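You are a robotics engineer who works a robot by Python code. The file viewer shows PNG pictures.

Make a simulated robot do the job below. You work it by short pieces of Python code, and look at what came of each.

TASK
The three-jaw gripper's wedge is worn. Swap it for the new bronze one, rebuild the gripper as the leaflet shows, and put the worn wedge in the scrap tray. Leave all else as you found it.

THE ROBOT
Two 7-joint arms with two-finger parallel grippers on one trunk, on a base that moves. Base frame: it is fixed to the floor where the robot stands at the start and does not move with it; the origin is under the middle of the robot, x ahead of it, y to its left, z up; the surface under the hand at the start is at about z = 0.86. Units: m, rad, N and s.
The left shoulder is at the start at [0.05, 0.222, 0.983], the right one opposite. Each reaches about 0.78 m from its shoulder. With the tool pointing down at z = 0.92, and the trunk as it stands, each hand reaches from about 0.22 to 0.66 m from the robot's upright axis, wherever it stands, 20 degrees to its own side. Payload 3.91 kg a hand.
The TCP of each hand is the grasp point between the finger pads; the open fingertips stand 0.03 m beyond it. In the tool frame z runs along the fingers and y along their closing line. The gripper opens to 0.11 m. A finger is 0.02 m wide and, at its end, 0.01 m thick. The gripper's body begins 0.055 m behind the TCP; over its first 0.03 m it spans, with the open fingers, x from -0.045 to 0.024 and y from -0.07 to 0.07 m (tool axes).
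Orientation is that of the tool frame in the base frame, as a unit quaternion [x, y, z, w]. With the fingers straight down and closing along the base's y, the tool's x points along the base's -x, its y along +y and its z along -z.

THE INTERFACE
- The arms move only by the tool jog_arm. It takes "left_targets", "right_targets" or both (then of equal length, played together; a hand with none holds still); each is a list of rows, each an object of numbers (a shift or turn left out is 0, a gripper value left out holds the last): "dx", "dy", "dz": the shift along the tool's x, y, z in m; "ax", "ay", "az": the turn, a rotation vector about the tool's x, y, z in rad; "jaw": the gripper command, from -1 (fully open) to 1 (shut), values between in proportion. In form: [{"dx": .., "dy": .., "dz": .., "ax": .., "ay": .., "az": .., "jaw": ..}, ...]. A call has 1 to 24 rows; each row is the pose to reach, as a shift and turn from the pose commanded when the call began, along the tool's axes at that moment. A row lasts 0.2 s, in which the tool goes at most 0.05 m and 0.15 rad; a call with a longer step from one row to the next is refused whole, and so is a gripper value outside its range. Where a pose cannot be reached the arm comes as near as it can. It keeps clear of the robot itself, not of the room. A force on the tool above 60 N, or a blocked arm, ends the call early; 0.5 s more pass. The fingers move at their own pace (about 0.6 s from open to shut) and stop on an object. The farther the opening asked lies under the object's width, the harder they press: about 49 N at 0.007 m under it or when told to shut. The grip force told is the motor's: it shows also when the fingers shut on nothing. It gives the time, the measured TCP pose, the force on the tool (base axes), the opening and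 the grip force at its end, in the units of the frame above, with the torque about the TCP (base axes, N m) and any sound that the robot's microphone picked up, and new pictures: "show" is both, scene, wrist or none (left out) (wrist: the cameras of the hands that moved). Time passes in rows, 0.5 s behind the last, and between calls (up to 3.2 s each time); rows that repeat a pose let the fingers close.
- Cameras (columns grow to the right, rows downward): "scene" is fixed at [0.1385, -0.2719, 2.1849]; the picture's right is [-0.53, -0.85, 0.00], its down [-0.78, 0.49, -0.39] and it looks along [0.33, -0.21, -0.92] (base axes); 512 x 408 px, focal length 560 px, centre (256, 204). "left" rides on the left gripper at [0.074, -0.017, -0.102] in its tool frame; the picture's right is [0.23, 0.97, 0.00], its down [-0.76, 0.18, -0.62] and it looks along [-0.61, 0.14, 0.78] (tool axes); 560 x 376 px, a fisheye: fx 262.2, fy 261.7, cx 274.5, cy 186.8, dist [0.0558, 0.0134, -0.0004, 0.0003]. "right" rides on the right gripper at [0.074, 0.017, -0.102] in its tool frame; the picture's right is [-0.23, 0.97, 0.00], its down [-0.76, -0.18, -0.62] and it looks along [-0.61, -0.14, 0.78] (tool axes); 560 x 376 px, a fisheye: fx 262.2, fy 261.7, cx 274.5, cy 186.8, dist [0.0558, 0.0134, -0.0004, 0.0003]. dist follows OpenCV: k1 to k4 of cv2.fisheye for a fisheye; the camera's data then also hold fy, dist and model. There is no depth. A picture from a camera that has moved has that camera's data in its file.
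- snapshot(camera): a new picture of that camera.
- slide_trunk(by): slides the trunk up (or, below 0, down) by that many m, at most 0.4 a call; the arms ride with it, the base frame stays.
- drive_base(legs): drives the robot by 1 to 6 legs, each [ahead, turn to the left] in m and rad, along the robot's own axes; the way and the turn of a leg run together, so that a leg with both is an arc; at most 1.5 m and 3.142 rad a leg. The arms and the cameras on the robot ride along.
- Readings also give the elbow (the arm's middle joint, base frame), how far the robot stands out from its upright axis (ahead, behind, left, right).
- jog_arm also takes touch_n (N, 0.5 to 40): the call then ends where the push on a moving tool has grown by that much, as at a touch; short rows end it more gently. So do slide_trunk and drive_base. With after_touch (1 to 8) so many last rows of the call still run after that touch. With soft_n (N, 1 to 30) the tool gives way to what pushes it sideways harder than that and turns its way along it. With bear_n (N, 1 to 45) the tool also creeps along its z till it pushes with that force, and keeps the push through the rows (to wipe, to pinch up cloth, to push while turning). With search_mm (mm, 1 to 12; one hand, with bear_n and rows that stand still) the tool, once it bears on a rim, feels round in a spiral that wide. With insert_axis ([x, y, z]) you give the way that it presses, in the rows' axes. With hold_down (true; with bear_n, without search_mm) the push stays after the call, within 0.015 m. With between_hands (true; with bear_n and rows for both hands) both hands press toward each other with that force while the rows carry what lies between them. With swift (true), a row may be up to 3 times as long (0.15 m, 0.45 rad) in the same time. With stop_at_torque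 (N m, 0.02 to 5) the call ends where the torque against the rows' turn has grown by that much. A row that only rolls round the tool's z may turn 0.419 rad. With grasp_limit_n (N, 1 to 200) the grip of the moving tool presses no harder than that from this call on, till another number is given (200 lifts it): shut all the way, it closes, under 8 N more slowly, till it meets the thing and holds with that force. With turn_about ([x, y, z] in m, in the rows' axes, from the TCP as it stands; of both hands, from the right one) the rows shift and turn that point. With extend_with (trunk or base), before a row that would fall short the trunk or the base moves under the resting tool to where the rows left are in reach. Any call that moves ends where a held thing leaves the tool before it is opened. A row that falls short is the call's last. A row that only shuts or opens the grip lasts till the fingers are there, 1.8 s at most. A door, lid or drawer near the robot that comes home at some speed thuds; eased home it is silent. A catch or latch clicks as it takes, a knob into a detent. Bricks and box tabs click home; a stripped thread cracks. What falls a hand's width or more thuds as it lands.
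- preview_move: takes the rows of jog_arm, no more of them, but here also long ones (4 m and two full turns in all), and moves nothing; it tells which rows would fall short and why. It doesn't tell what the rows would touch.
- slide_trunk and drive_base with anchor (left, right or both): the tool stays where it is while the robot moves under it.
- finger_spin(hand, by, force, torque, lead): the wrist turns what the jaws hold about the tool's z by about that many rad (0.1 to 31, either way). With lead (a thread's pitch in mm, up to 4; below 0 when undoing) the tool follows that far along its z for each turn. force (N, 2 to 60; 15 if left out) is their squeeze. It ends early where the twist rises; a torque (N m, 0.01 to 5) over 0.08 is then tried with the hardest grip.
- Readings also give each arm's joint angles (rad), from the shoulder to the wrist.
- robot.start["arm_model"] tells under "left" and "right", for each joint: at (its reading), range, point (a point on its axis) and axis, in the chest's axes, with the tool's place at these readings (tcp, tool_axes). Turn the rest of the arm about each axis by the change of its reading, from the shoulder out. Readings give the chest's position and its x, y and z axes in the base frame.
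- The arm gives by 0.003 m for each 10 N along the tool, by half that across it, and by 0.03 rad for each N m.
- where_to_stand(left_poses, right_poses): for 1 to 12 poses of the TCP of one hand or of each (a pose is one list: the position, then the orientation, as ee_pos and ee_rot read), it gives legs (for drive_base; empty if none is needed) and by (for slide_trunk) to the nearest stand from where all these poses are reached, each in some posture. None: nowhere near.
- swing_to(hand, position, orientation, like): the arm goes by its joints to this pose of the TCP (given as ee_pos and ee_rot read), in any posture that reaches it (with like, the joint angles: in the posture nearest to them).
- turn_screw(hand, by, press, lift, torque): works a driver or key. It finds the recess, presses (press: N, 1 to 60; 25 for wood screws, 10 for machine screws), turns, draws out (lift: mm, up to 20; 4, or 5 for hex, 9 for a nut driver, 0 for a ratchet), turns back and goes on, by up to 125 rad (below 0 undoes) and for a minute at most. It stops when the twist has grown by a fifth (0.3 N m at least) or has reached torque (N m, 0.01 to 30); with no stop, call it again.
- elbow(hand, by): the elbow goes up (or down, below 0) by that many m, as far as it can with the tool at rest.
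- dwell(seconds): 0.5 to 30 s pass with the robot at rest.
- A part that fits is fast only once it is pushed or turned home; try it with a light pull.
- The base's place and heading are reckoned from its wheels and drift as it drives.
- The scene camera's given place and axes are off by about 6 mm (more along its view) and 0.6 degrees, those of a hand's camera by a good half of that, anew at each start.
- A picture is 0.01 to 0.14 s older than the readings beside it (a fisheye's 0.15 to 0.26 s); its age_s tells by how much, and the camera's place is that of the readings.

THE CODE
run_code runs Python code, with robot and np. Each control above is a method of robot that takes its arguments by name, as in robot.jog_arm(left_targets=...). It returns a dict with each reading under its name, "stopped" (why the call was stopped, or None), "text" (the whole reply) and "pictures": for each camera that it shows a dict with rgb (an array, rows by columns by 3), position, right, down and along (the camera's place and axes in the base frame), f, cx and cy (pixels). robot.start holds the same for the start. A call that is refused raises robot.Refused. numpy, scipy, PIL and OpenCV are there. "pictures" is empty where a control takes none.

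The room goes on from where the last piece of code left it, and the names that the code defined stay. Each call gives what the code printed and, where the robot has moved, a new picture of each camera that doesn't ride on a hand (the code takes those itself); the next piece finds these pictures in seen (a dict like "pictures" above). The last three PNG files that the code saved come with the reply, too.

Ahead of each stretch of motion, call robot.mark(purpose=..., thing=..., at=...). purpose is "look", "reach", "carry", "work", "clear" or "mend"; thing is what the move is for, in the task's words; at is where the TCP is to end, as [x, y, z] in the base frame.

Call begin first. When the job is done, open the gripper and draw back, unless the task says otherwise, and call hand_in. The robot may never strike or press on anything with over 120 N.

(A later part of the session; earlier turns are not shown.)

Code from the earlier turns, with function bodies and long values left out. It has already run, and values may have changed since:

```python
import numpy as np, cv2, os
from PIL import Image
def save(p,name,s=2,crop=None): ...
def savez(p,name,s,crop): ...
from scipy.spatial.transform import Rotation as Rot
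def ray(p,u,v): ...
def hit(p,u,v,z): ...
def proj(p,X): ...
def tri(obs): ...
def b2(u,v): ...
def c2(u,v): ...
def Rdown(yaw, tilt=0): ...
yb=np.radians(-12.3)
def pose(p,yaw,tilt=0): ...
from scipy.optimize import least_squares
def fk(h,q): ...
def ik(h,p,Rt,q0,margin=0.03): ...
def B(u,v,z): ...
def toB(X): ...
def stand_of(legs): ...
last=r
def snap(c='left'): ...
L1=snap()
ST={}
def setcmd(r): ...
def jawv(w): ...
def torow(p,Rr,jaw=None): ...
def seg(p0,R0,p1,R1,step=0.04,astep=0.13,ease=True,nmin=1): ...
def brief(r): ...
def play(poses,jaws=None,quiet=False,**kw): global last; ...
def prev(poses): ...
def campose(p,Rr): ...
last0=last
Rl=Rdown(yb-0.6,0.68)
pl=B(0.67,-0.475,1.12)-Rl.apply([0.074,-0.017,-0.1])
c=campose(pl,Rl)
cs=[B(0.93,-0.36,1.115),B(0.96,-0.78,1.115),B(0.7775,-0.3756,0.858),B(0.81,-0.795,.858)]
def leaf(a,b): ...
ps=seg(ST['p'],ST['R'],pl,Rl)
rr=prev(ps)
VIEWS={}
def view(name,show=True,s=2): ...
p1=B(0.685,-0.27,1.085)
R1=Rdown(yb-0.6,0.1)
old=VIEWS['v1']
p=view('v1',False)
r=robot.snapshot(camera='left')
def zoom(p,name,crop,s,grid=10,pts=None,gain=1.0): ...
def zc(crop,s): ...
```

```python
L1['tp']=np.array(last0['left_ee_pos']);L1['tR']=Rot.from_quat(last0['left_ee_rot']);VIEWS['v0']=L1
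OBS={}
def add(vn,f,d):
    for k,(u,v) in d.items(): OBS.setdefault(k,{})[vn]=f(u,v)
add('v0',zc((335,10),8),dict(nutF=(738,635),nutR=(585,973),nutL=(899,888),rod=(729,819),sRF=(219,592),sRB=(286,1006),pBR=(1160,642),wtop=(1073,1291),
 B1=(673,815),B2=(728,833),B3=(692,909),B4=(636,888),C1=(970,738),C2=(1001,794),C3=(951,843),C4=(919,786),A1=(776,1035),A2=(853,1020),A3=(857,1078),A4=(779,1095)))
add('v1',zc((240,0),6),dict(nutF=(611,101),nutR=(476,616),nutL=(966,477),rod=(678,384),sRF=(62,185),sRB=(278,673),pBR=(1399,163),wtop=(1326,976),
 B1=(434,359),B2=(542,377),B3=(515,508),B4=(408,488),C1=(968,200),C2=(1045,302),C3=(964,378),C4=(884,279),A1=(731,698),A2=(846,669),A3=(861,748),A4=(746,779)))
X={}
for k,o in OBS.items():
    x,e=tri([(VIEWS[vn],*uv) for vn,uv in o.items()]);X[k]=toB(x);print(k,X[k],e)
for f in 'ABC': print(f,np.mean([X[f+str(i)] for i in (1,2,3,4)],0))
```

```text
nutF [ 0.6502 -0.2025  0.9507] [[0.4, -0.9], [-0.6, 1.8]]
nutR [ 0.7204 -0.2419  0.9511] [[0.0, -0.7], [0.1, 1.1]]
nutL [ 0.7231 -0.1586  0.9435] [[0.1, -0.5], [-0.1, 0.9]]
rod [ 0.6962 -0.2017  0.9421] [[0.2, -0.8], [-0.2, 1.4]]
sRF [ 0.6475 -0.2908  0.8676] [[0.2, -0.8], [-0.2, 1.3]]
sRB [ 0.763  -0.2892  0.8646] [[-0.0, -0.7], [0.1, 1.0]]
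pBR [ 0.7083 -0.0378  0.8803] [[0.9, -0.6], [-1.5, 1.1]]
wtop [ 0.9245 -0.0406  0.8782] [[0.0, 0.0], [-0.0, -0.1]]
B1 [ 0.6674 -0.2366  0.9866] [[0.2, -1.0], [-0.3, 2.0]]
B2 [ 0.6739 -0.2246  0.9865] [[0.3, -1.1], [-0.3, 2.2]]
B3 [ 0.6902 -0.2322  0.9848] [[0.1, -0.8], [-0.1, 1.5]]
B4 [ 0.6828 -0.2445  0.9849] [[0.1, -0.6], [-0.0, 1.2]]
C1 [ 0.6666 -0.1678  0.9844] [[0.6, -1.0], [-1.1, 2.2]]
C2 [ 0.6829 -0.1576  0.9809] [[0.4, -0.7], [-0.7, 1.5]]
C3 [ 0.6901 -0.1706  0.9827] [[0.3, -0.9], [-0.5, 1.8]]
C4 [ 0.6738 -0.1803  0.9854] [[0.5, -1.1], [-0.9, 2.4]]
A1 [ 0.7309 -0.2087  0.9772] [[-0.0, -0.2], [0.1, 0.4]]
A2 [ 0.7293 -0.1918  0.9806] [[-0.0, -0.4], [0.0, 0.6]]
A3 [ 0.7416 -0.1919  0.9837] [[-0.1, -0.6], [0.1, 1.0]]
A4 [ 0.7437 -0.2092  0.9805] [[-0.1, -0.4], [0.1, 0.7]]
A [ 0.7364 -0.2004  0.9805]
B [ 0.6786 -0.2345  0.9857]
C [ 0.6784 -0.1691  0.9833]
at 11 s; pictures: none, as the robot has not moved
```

```python
def seg(p0,R0,p1,R1,step=0.045,astep=0.14,nmin=1):
    d=np.linalg.norm(p1-p0);rv=(R0.inv()*R1).as_rotvec();a=np.linalg.norm(rv)
    n=max(nmin,int(np.ceil(max(d/step,a/astep)-1e-9)))
    for n in range(n,40):
        w=np.ones(n)
        if n>=3: w[-1]=0.15;w[-2]=0.6
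        if n>=5: w[0]=0.6
        w=w/w.sum()
        if w.max()*d<=step+1e-9 and w.max()*a<=astep+1e-9: break
    return [(p0+(p1-p0)*s,R0*Rot.from_rotvec(rv*s)) for s in np.cumsum(w)]
p1=B(0.679,-0.171,1.04);R1=Rdown(yb-np.pi/3)
ps=seg(ST['p'],ST['R'],p1,R1);prev(ps)
r=play(ps,jawv(0.04));print(r['left_joint angles'])
p=view('v2',s=3)
```

```text
every row is in reach
t 12.8 B [ 0.6794 -0.1712  1.0401] dcmd mm [ 0.4 -0.2  0.1] drot [0. 0. 0.] F [-1.1  0.1  0.5] T [-0.   -0.03  0.02] gap 0.0401 grip 0.0 stop None
    ["left joints allow a turn about the tool's z of: [3.491, -2.793]"]
[2.384, 0.963, -2.03, 1.925, 2.059, -1.641, 0.372]
at 13 s; pictures: scene, v2.png
```

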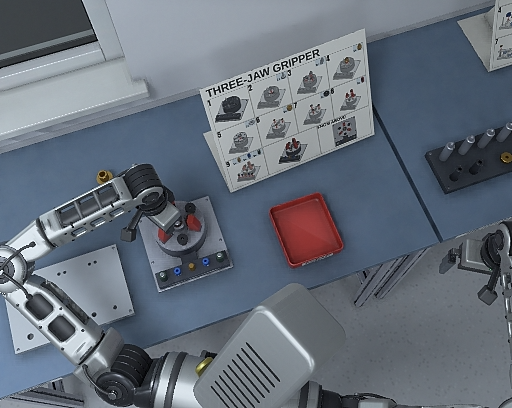

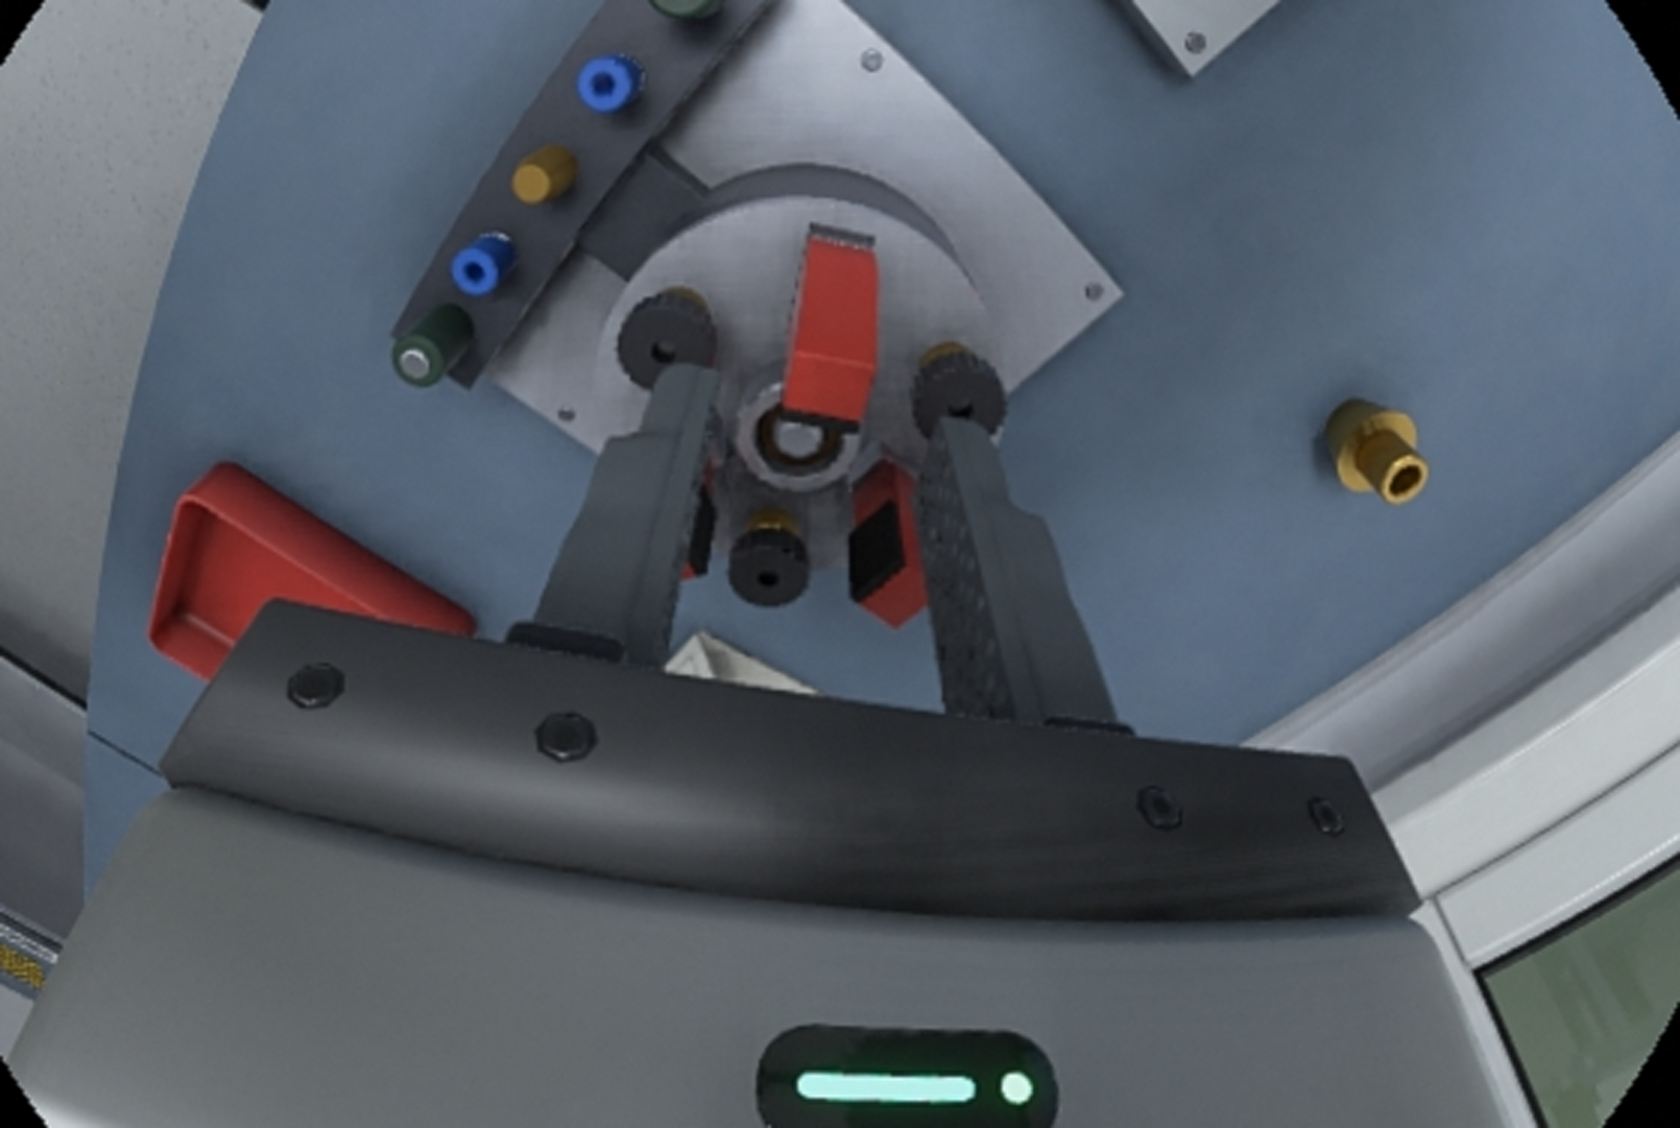

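```python
p=VIEWS['v2']
zoom(p,'a.png',(180,60,380,220),8,gain=1.4)
zoom(p,'b.png',(120,0,500,180),4,gain=1.2)
zoom(VIEWS['leaf'],'c.png',(140,95,400,200),6,gain=1.4)
```

```text
at 13 s; pictures: a.png, b.png, c.png
```

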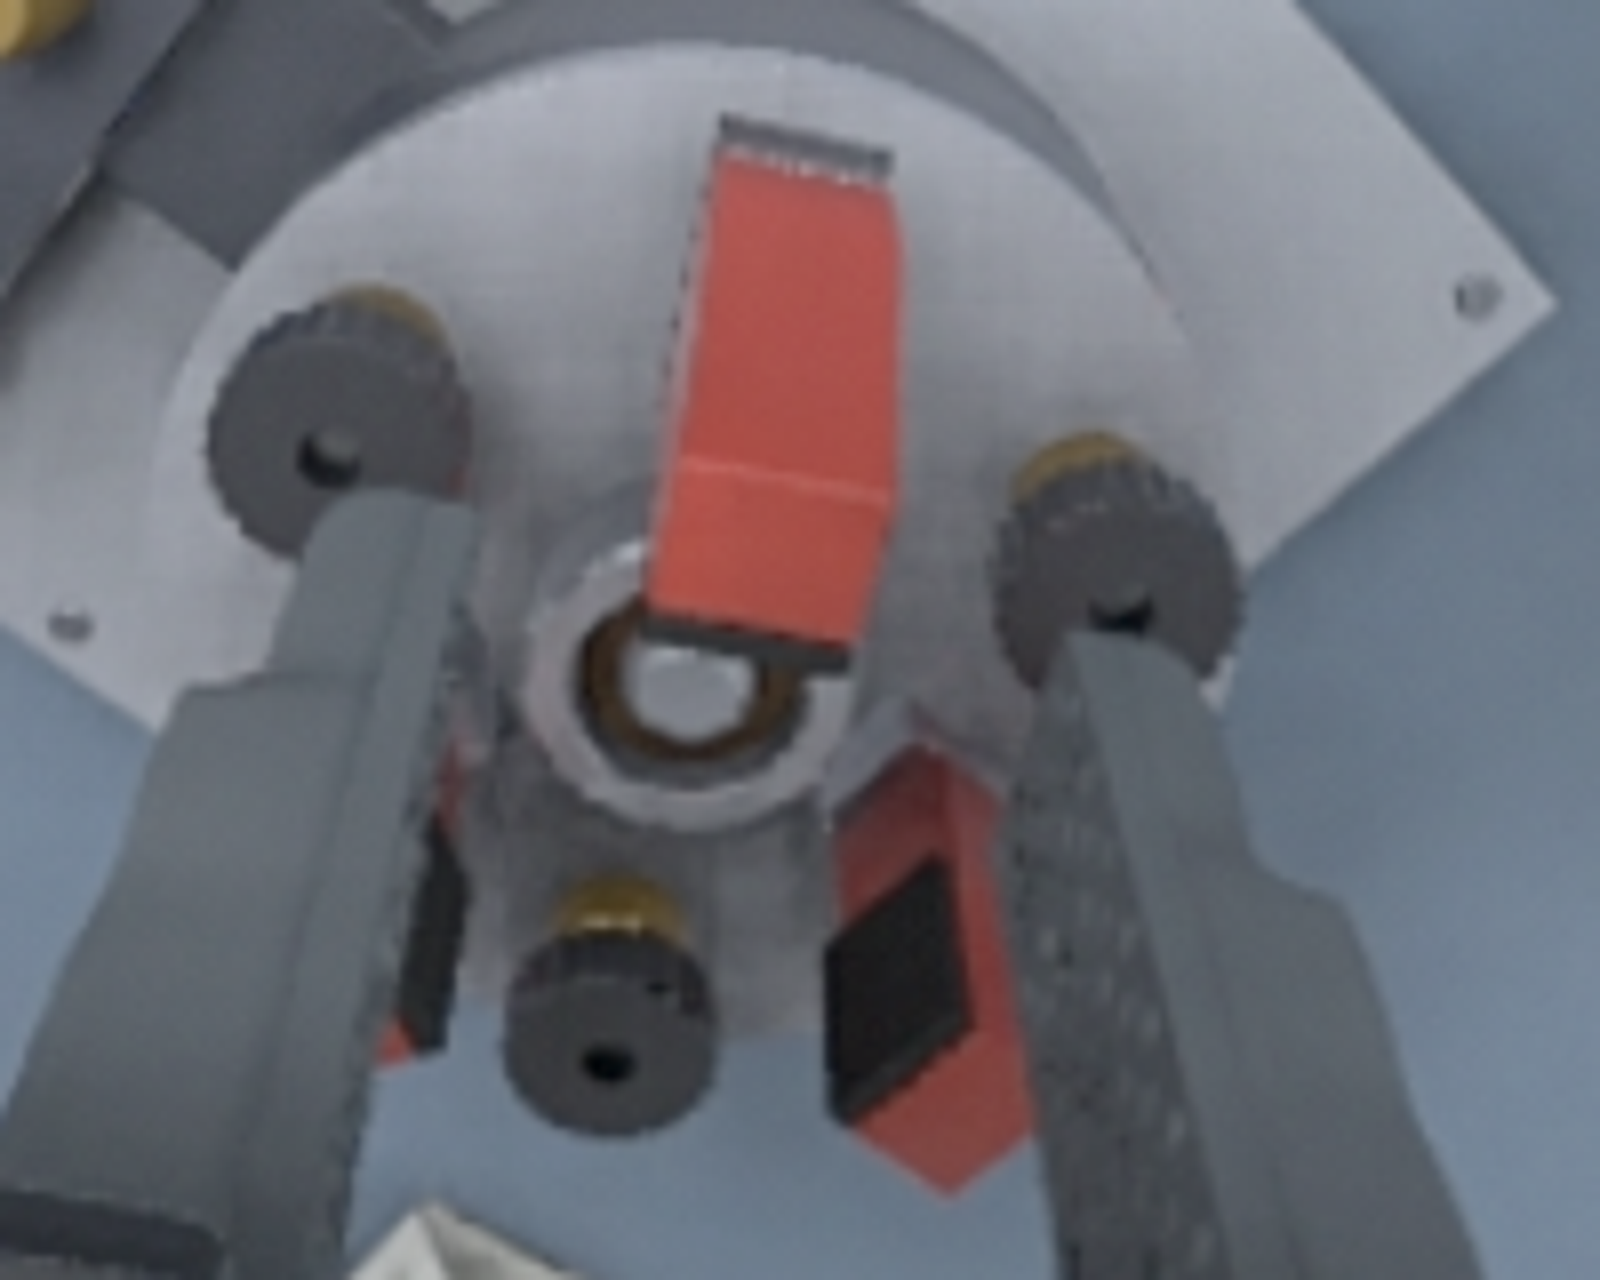

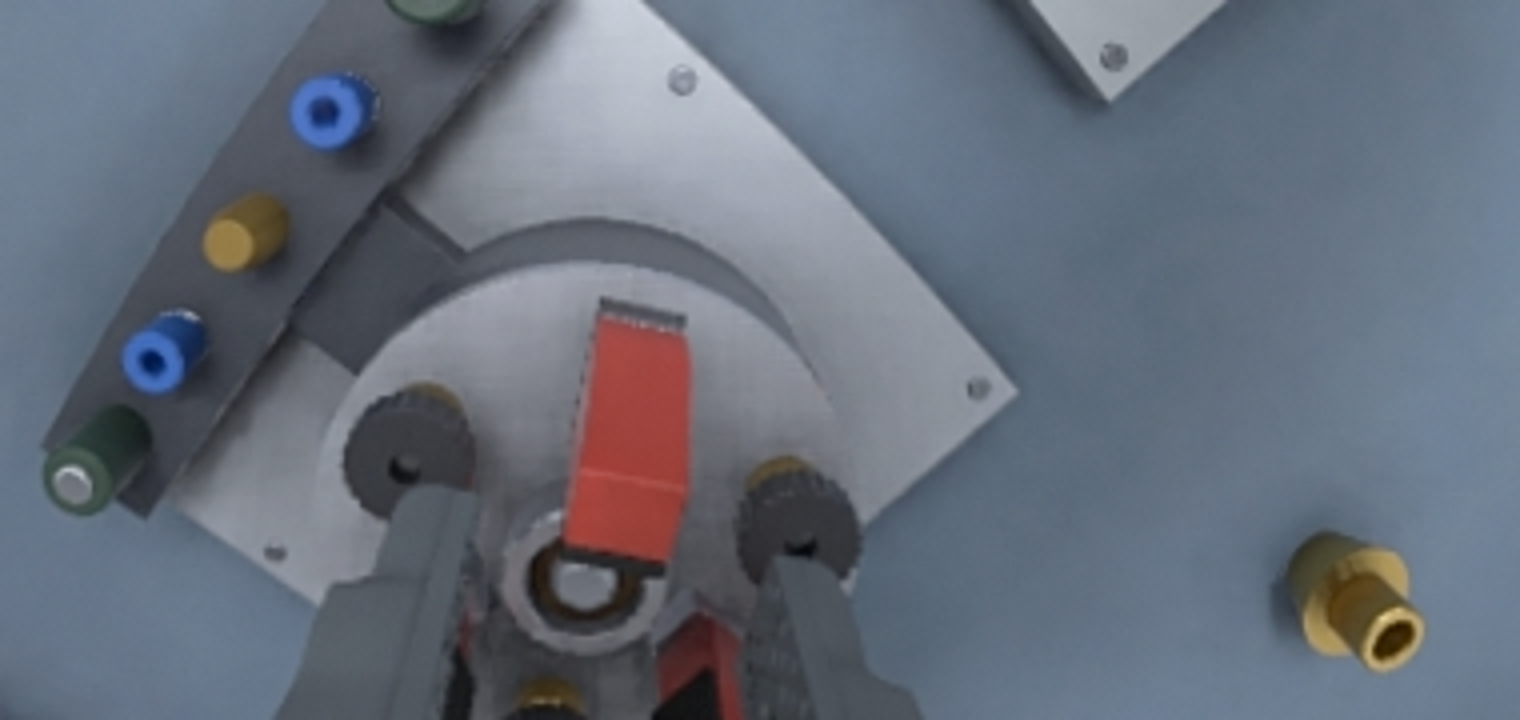

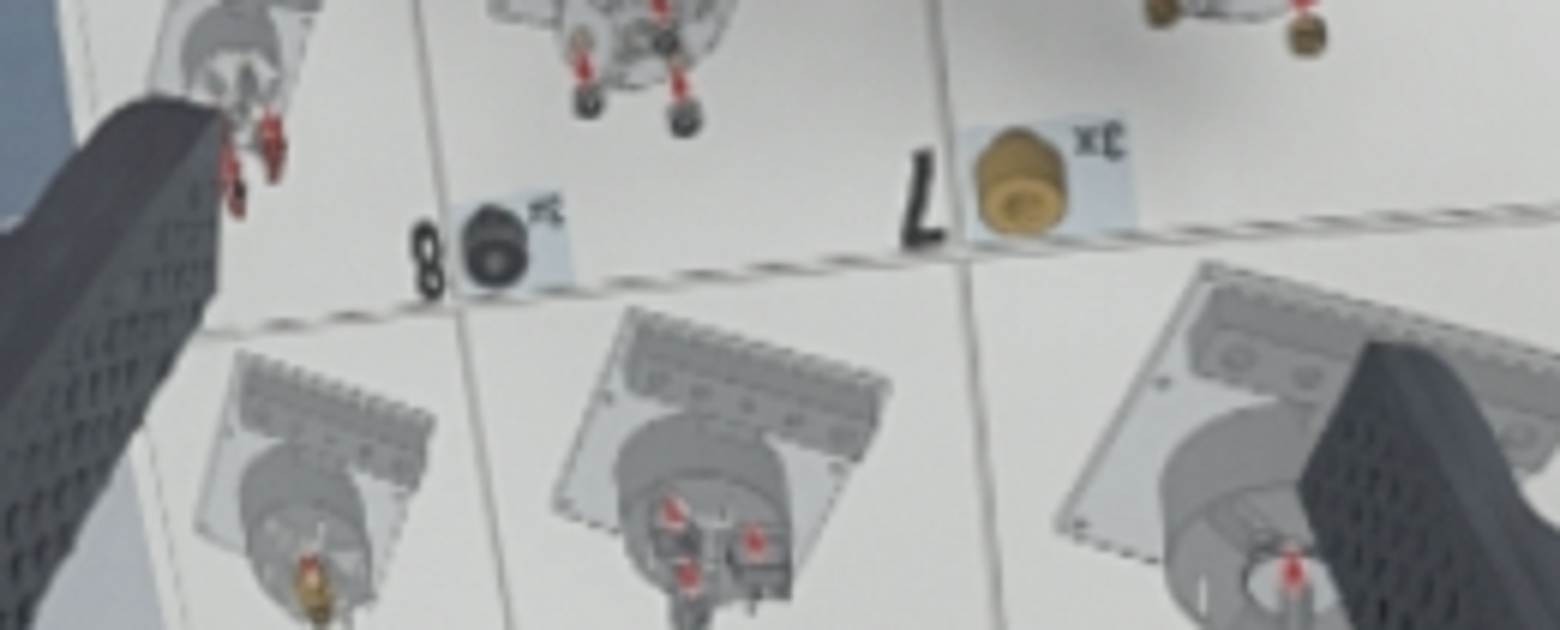

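```python
add('v2',zc((180,60),8),dict(nutF=(329,456),nutR=(607,1063),nutL=(1121,606),rod=(694,690),sRF=(70,624),sLB=(1478,297),C1=(679,461),C2=(891,499),C3=(858,646),C4=(646,607),A1=(851,1126),A2=(976,1030),A4=(950,1199)))
add('v2',zc((120,0),4),dict(sLF=(682,80),pBR=(1114,57),wtop=(1393,637),blueL=(325,112),sil=(229,245),blueR=(153,360),greenR=(72,484)))
add('v0',zc((335,10),8),dict(sLF=(881,439),blueL=(777,293),sil=(636,323),blueR=(477,356),greenR=(335,399)))
add('v1',zc((240,0),6),dict(sLB=(1051,448)))
f1=zc((140,95),6);f2=zc((180,60),8)
TIPS=[((1,-1),0.1098,f1(226,110)),((-1,-1),0.1098,f1(215,288)),((1,1),0.1098,f1(1368,343)),((-1,1),0.1098,f1(1299,485)),((1,-1),0.0401,f2(477,508)),((1,1),0.0401,f2(1066,634))]
for vn,p in VIEWS.items():
    Rc=np.array([p['right'],p['down'],p['along']]).T
    print(vn,p['tR'].inv().apply(p['position']-p['tp']),(p['tR'].inv()*Rot.from_matrix(Rc)).as_rotvec())
```

```text
leaf [ 0.0731 -0.0173 -0.1011] [-0.5705 -0.4508  1.2882]
v1 [ 0.0743 -0.0193 -0.1019] [-0.5661 -0.4474  1.2879]
v0 [ 0.0736 -0.0167 -0.102 ] [-0.5679 -0.4504  1.2862]
v2 [ 0.0733 -0.0179 -0.1021] [-0.5674 -0.4492  1.2871]
at 13 s; pictures: none, as the robot has not moved
```

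```python
MT=np.array([0.0736,-0.0172,-0.1018]);MR=Rot.from_rotvec([-0.568,-0.450,1.287])
def camR(p): return Rot.from_matrix(np.array([p['right'],p['down'],p['along']]).T)
def toolof(p):
    Rt=camR(p)*MR.inv();return p['position']-Rt.apply(MT),Rt
def mkcam(tp,tR,cal):
    Rc=(tR*MR*Rot.from_rotvec(cal[3:6])).as_matrix()
    return dict(position=tp+tR.apply(MT+cal[:3]),right=Rc[:,0],down=Rc[:,1],along=Rc[:,2],f=L1['f'],fy=L1['fy'],cx=L1['cx'],cy=L1['cy'],dist=L1['dist'],model='fisheye')
CAL=np.zeros(8);DV={};XW={}
def cam(vn):
    tp,tR=toolof(VIEWS[vn]);d=DV.get(vn,np.zeros(6))
    c=mkcam(tp+d[:3],Rot.from_rotvec(d[3:])*tR,CAL);c['rgb']=VIEWS[vn]['rgb'];return c
def ba(verbose=True,sp=0.0004,sr=0.0015):
    global CAL
    ks=[k for k,o in OBS.items() if len(o)>=2];vs=sorted({v for k in ks for v in OBS[k]})
    X0=np.array([XW[k] if k in XW else tri([(cam(v),*uv) for v,uv in OBS[k].items()])[0] for k in ks])
    T0={v:toolof(VIEWS[v]) for v in vs}
    idx={v:[i for i,k in enumerate(ks) if v in OBS[k]] for v in vs};uv={v:np.array([OBS[ks[i]][v] for i in idx[v]]) for v in vs}
    def f(x,det=False):
        cal=x[:8];dv=x[8:8+6*len(vs)].reshape(-1,6);Xs=x[8+6*len(vs):].reshape(-1,3);out=[];D={}
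        for j,v in enumerate(vs):
            c=mkcam(T0[v][0]+dv[j,:3],Rot.from_rotvec(dv[j,3:])*T0[v][1],cal)
            e=proj(c,Xs[idx[v]])-uv[v];D[v]=e;out.append(e.ravel()/0.35)
        c=mkcam(np.zeros(3),Rot.identity(),cal)
        e=np.array([proj(c,[s[0]*(0.009+cal[6]),s[1]*g/2,0.03+cal[7]])-q for s,g,q in TIPS]);D['tips']=e
        out+= [e.ravel()/0.6,cal[:3]/0.003,cal[3:6]/0.006,cal[6:8]/[0.002,0.001],dv[:,:3].ravel()/sp,dv[:,3:].ravel()/sr]
        return D if det else np.concatenate(out)
    x0=np.r_[CAL,np.concatenate([DV.get(v,np.zeros(6)) for v in vs]),X0.ravel()]
    s=least_squares(f,x0,x_scale=0.001,loss='soft_l1',f_scale=2.0);x=s.x
    CAL=x[:8]
    for j,v in enumerate(vs): DV[v]=x[8+6*j:14+6*j]
    for i,k in enumerate(ks): XW[k]=x[8+6*len(vs)+3*i:][:3]
    C=np.linalg.inv(s.jac.T@s.jac)
    print('cal',np.round(CAL*1000,2),'sd',np.round(1000*np.sqrt(np.diag(C))[:8],2))
    D=f(x,True)
    if verbose:
        for v in vs:
            bad=[(ks[idx[v][i]],np.round(D[v][i],1).tolist()) for i in range(len(idx[v])) if np.linalg.norm(D[v][i])>0.8]
            print(v,'rms %.2f'%np.sqrt((D[v]**2).mean()),np.round(DV[v]*1000,1),bad)
        print('tips',np.round(D['tips'],1).tolist())
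def showX(keys=None):
    for k in (keys or XW): print(k,toB(XW[k]),len(OBS[k]))
ba();showX()
for f in 'ABC': print(f,toB(np.mean([XW[f+str(i)] for i in (1,2,3,4)],0)))
```

```text
cal [-3.15  0.87  4.25 -0.24  3.4   5.01  0.15  0.19] sd [0.53 0.47 1.1  3.68 2.6  2.4  0.2  0.97]
v0 rms 0.19 [-0.2  0.3  0.   1.6  0.5  0.8] []
v1 rms 0.19 [ 1.2 -1.  -0.1 -1.3 -1.4 -1.2] []
v2 rms 0.15 [-0.6  0.3  0.1  0.1  0.9  0.7] []
tips [[-0.6, -0.2], [0.3, -0.7], [0.4, -0.1], [-0.1, 0.7], [1.0, 0.7], [-0.6, -0.3]]
nutF [ 0.6535 -0.2036  0.9524] 3
nutR [ 0.7222 -0.2425  0.9527] 3
nutL [ 0.7219 -0.1633  0.9514] 3
rod [ 0.6992 -0.2029  0.944 ] 3
sRF [ 0.6514 -0.2899  0.8674] 3
sRB [ 0.7643 -0.2886  0.8674] 2
pBR [ 0.714  -0.0363  0.8772] 3
wtop [ 0.9027 -0.0594  0.9029] 3
B1 [ 0.67   -0.2372  0.9873] 2
B2 [ 0.6762 -0.2255  0.9876] 2
B3 [ 0.6921 -0.2332  0.9865] 2
B4 [ 0.6852 -0.2451  0.9861] 2
C1 [ 0.6693 -0.17    0.9866] 3
C2 [ 0.6842 -0.1614  0.9856] 3
C3 [ 0.692  -0.173   0.9848] 3
C4 [ 0.6764 -0.1817  0.9859] 3
A1 [ 0.7294 -0.2115  0.9838] 3
A2 [ 0.7292 -0.1946  0.9845] 3
A3 [ 0.7399 -0.1953  0.9894] 2
A4 [ 0.7433 -0.2115  0.9843] 3
sLB [ 0.7618 -0.116   0.8696] 2
sLF [ 0.6495 -0.117   0.8675] 2
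blueL [ 0.5965 -0.1692  0.9129] 2
sil [ 0.597  -0.2039  0.9152] 2
blueR [ 0.5971 -0.2384  0.9126] 2
greenR [ 0.5973 -0.2732  0.9217] 2
A [ 0.7354 -0.2032  0.9855]
B [ 0.6809 -0.2352  0.9869]
C [ 0.6805 -0.1716  0.9857]
at 13 s; pictures: none, as the robot has not moved
```

```python
def off(vn):
    p=VIEWS[vn];tp,tR=toolof(p)
    print(vn,'cam-derived - cmd',np.round(1000*toB(tp-p['cp']),1),np.round(1000*(tR*p['cR'].inv()).as_rotvec(),1),'read - cmd',np.round(1000*toB(p['tp']-p['cp']),1))
for vn in ['leaf','v1','v2']: off(vn)
ya=yb+0.008
G={}
G['C']=(B(0.6797,-0.1703,0.992),Rdown(ya-np.pi/3))
robot.mark(purpose="reach",thing="red finger",at=G['C'][0].tolist())
ps=seg(ST['p'],ST['R'],*G['C'],step=0.025,nmin=3)
r=play(ps+[G['C']],[jawv(0.04)]*len(ps)+[1.0],grasp_limit_n=35)
p=view('gC',s=3);off('gC')
```

```text
leaf cam-derived - cmd [ 0.8 -0.9  0.9] [-1.4 -1.4  0.7] read - cmd [ 0.1 -0.3  0.8]
v1 cam-derived - cmd [-1.3  0.5 -0.3] [-0.   2.9  3.6] read - cmd [ 0.8  1.7 -0.1]
v2 cam-derived - cmd [-0.2 -0.7  0.3] [0.8 0.3 0.6] read - cmd [ 0.4 -0.2  0.1]
t 14.8 B [ 0.6798 -0.1706  0.9925] dcmd mm [ 0.1 -0.3  0.5] drot [ 0.    -0.003  0.004] F [1.  0.3 0.2] T [ 0.01  0.   -0.02] gap 0.0174 grip 34.3 stop None
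    ["left joints allow a turn about the tool's z of: [3.491, -2.618]"]
gC cam-derived - cmd [ 0.5  0.1 -0.1] [ 3.  -2.2  4.2] read - cmd [ 0.1 -0.3  0.5]
at 15 s; pictures: scene, gC.png
```

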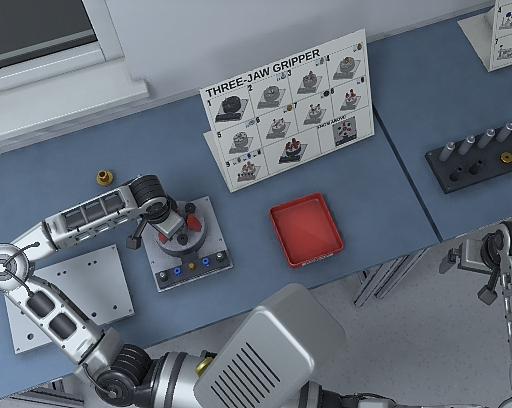

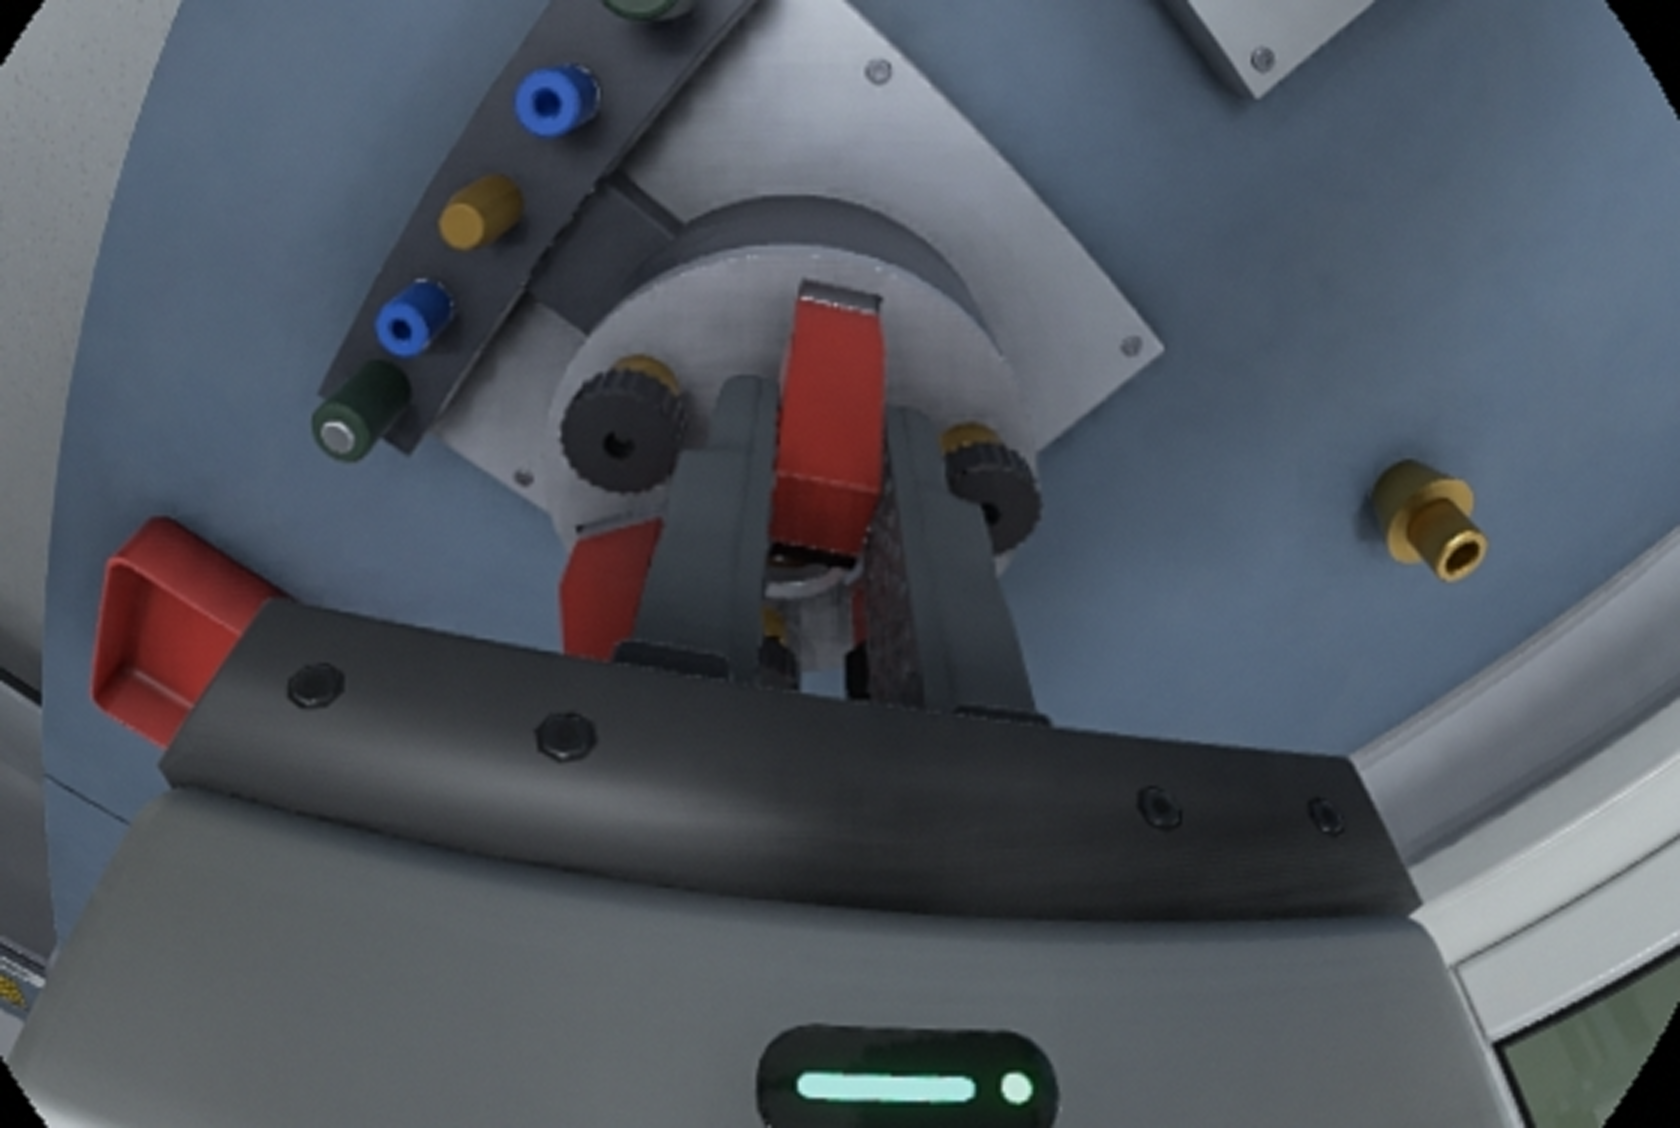

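```python
robot.mark(purpose="carry",thing="red finger",at=B(0.70,0.02,0.95).tolist())
p0,R0=G['C']
r=play([(p0+[0,0,z],R0) for z in (0.005,0.012,0.022)],touch_n=20)
p=view('upC',s=3);off('upC')
```

```text
t 16.0 B [ 0.6794 -0.1713  1.015 ] dcmd mm [-0.3 -1.   1. ] drot [ 0.    -0.003  0.004] F [ 0.2 -0.5 -0.9] T [-0.03  0.   -0.01] gap 0.0174 grip 32.1 stop None
    ["left joints allow a turn about the tool's z of: [3.491, -2.793]", 'heard: pop']
upC cam-derived - cmd [-0.6 -0.9  0.1] [ 0.4 -2.6  2.9] read - cmd [-0.3 -1.   1. ]
at 16 s; pictures: scene, upC.png
```

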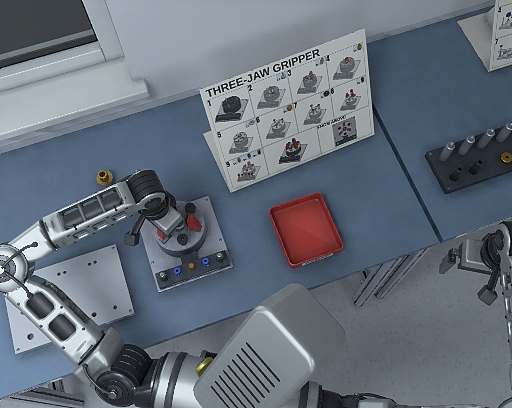

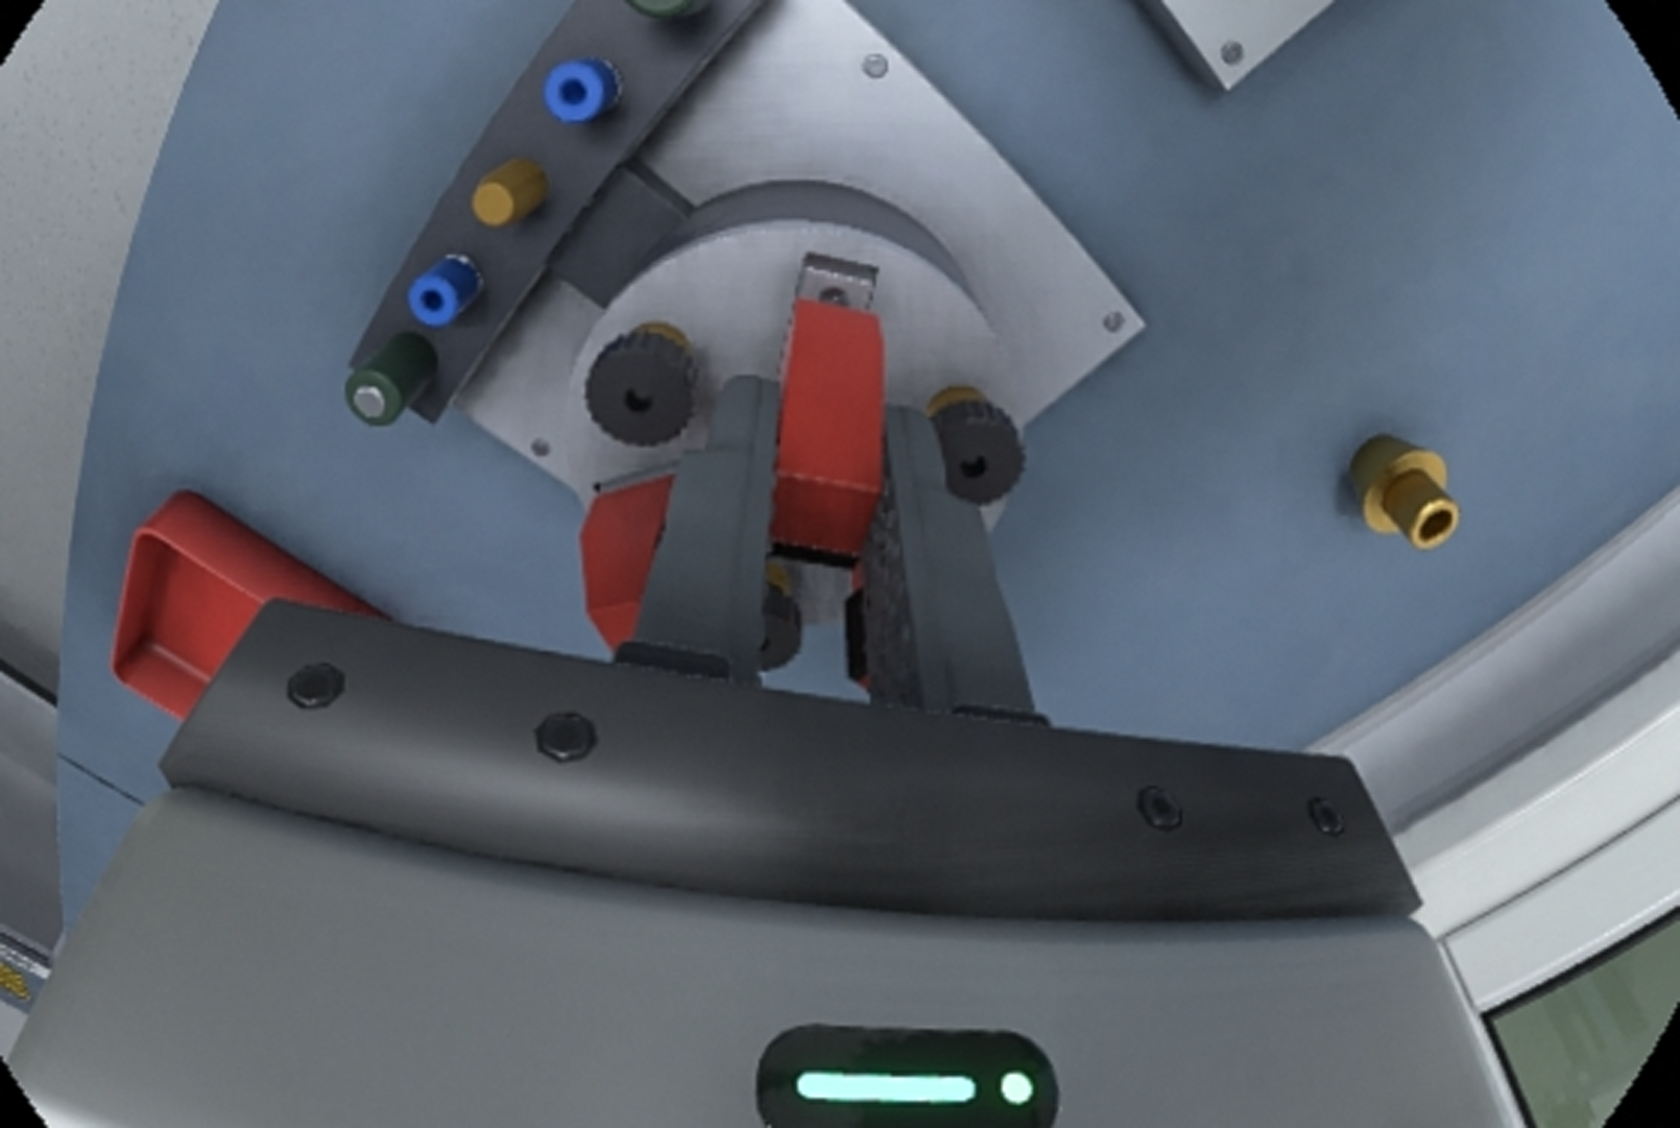

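```python
zoom(VIEWS['upC'],'a.png',(240,60,320,130),14,gain=1.2)
zoom(VIEWS['v1'],'b.png',(460,0,550,45),14)
zoom(VIEWS['gC'],'c.png',(235,70,325,200),10,gain=1.3)
c0=cam('v0')
for u,v in [(997,154),(1007,153),(1049,145),(1057,143),(1094,136),(1101,135),(1074,86),(1098,82),(988,36),(1026,32),(1061,29)]:
    print(toB(hit(c0,u/2-.25,v/2-.25,0.876)))
```

```text
[0.6935 0.0133 0.876 ]
[0.6945 0.0276 0.876 ]
[0.6941 0.0904 0.876 ]
[0.6935 0.1029 0.876 ]
[0.6927 0.1646 0.876 ]
[0.693 0.177 0.876]
[0.6318 0.1201 0.876 ]
[0.6306 0.1593 0.876 ]
[ 0.571 -0.005  0.876]
[0.5708 0.0446 0.876 ]
[0.5708 0.0941 0.876 ]
at 16 s; pictures: a.png, b.png, c.png
```

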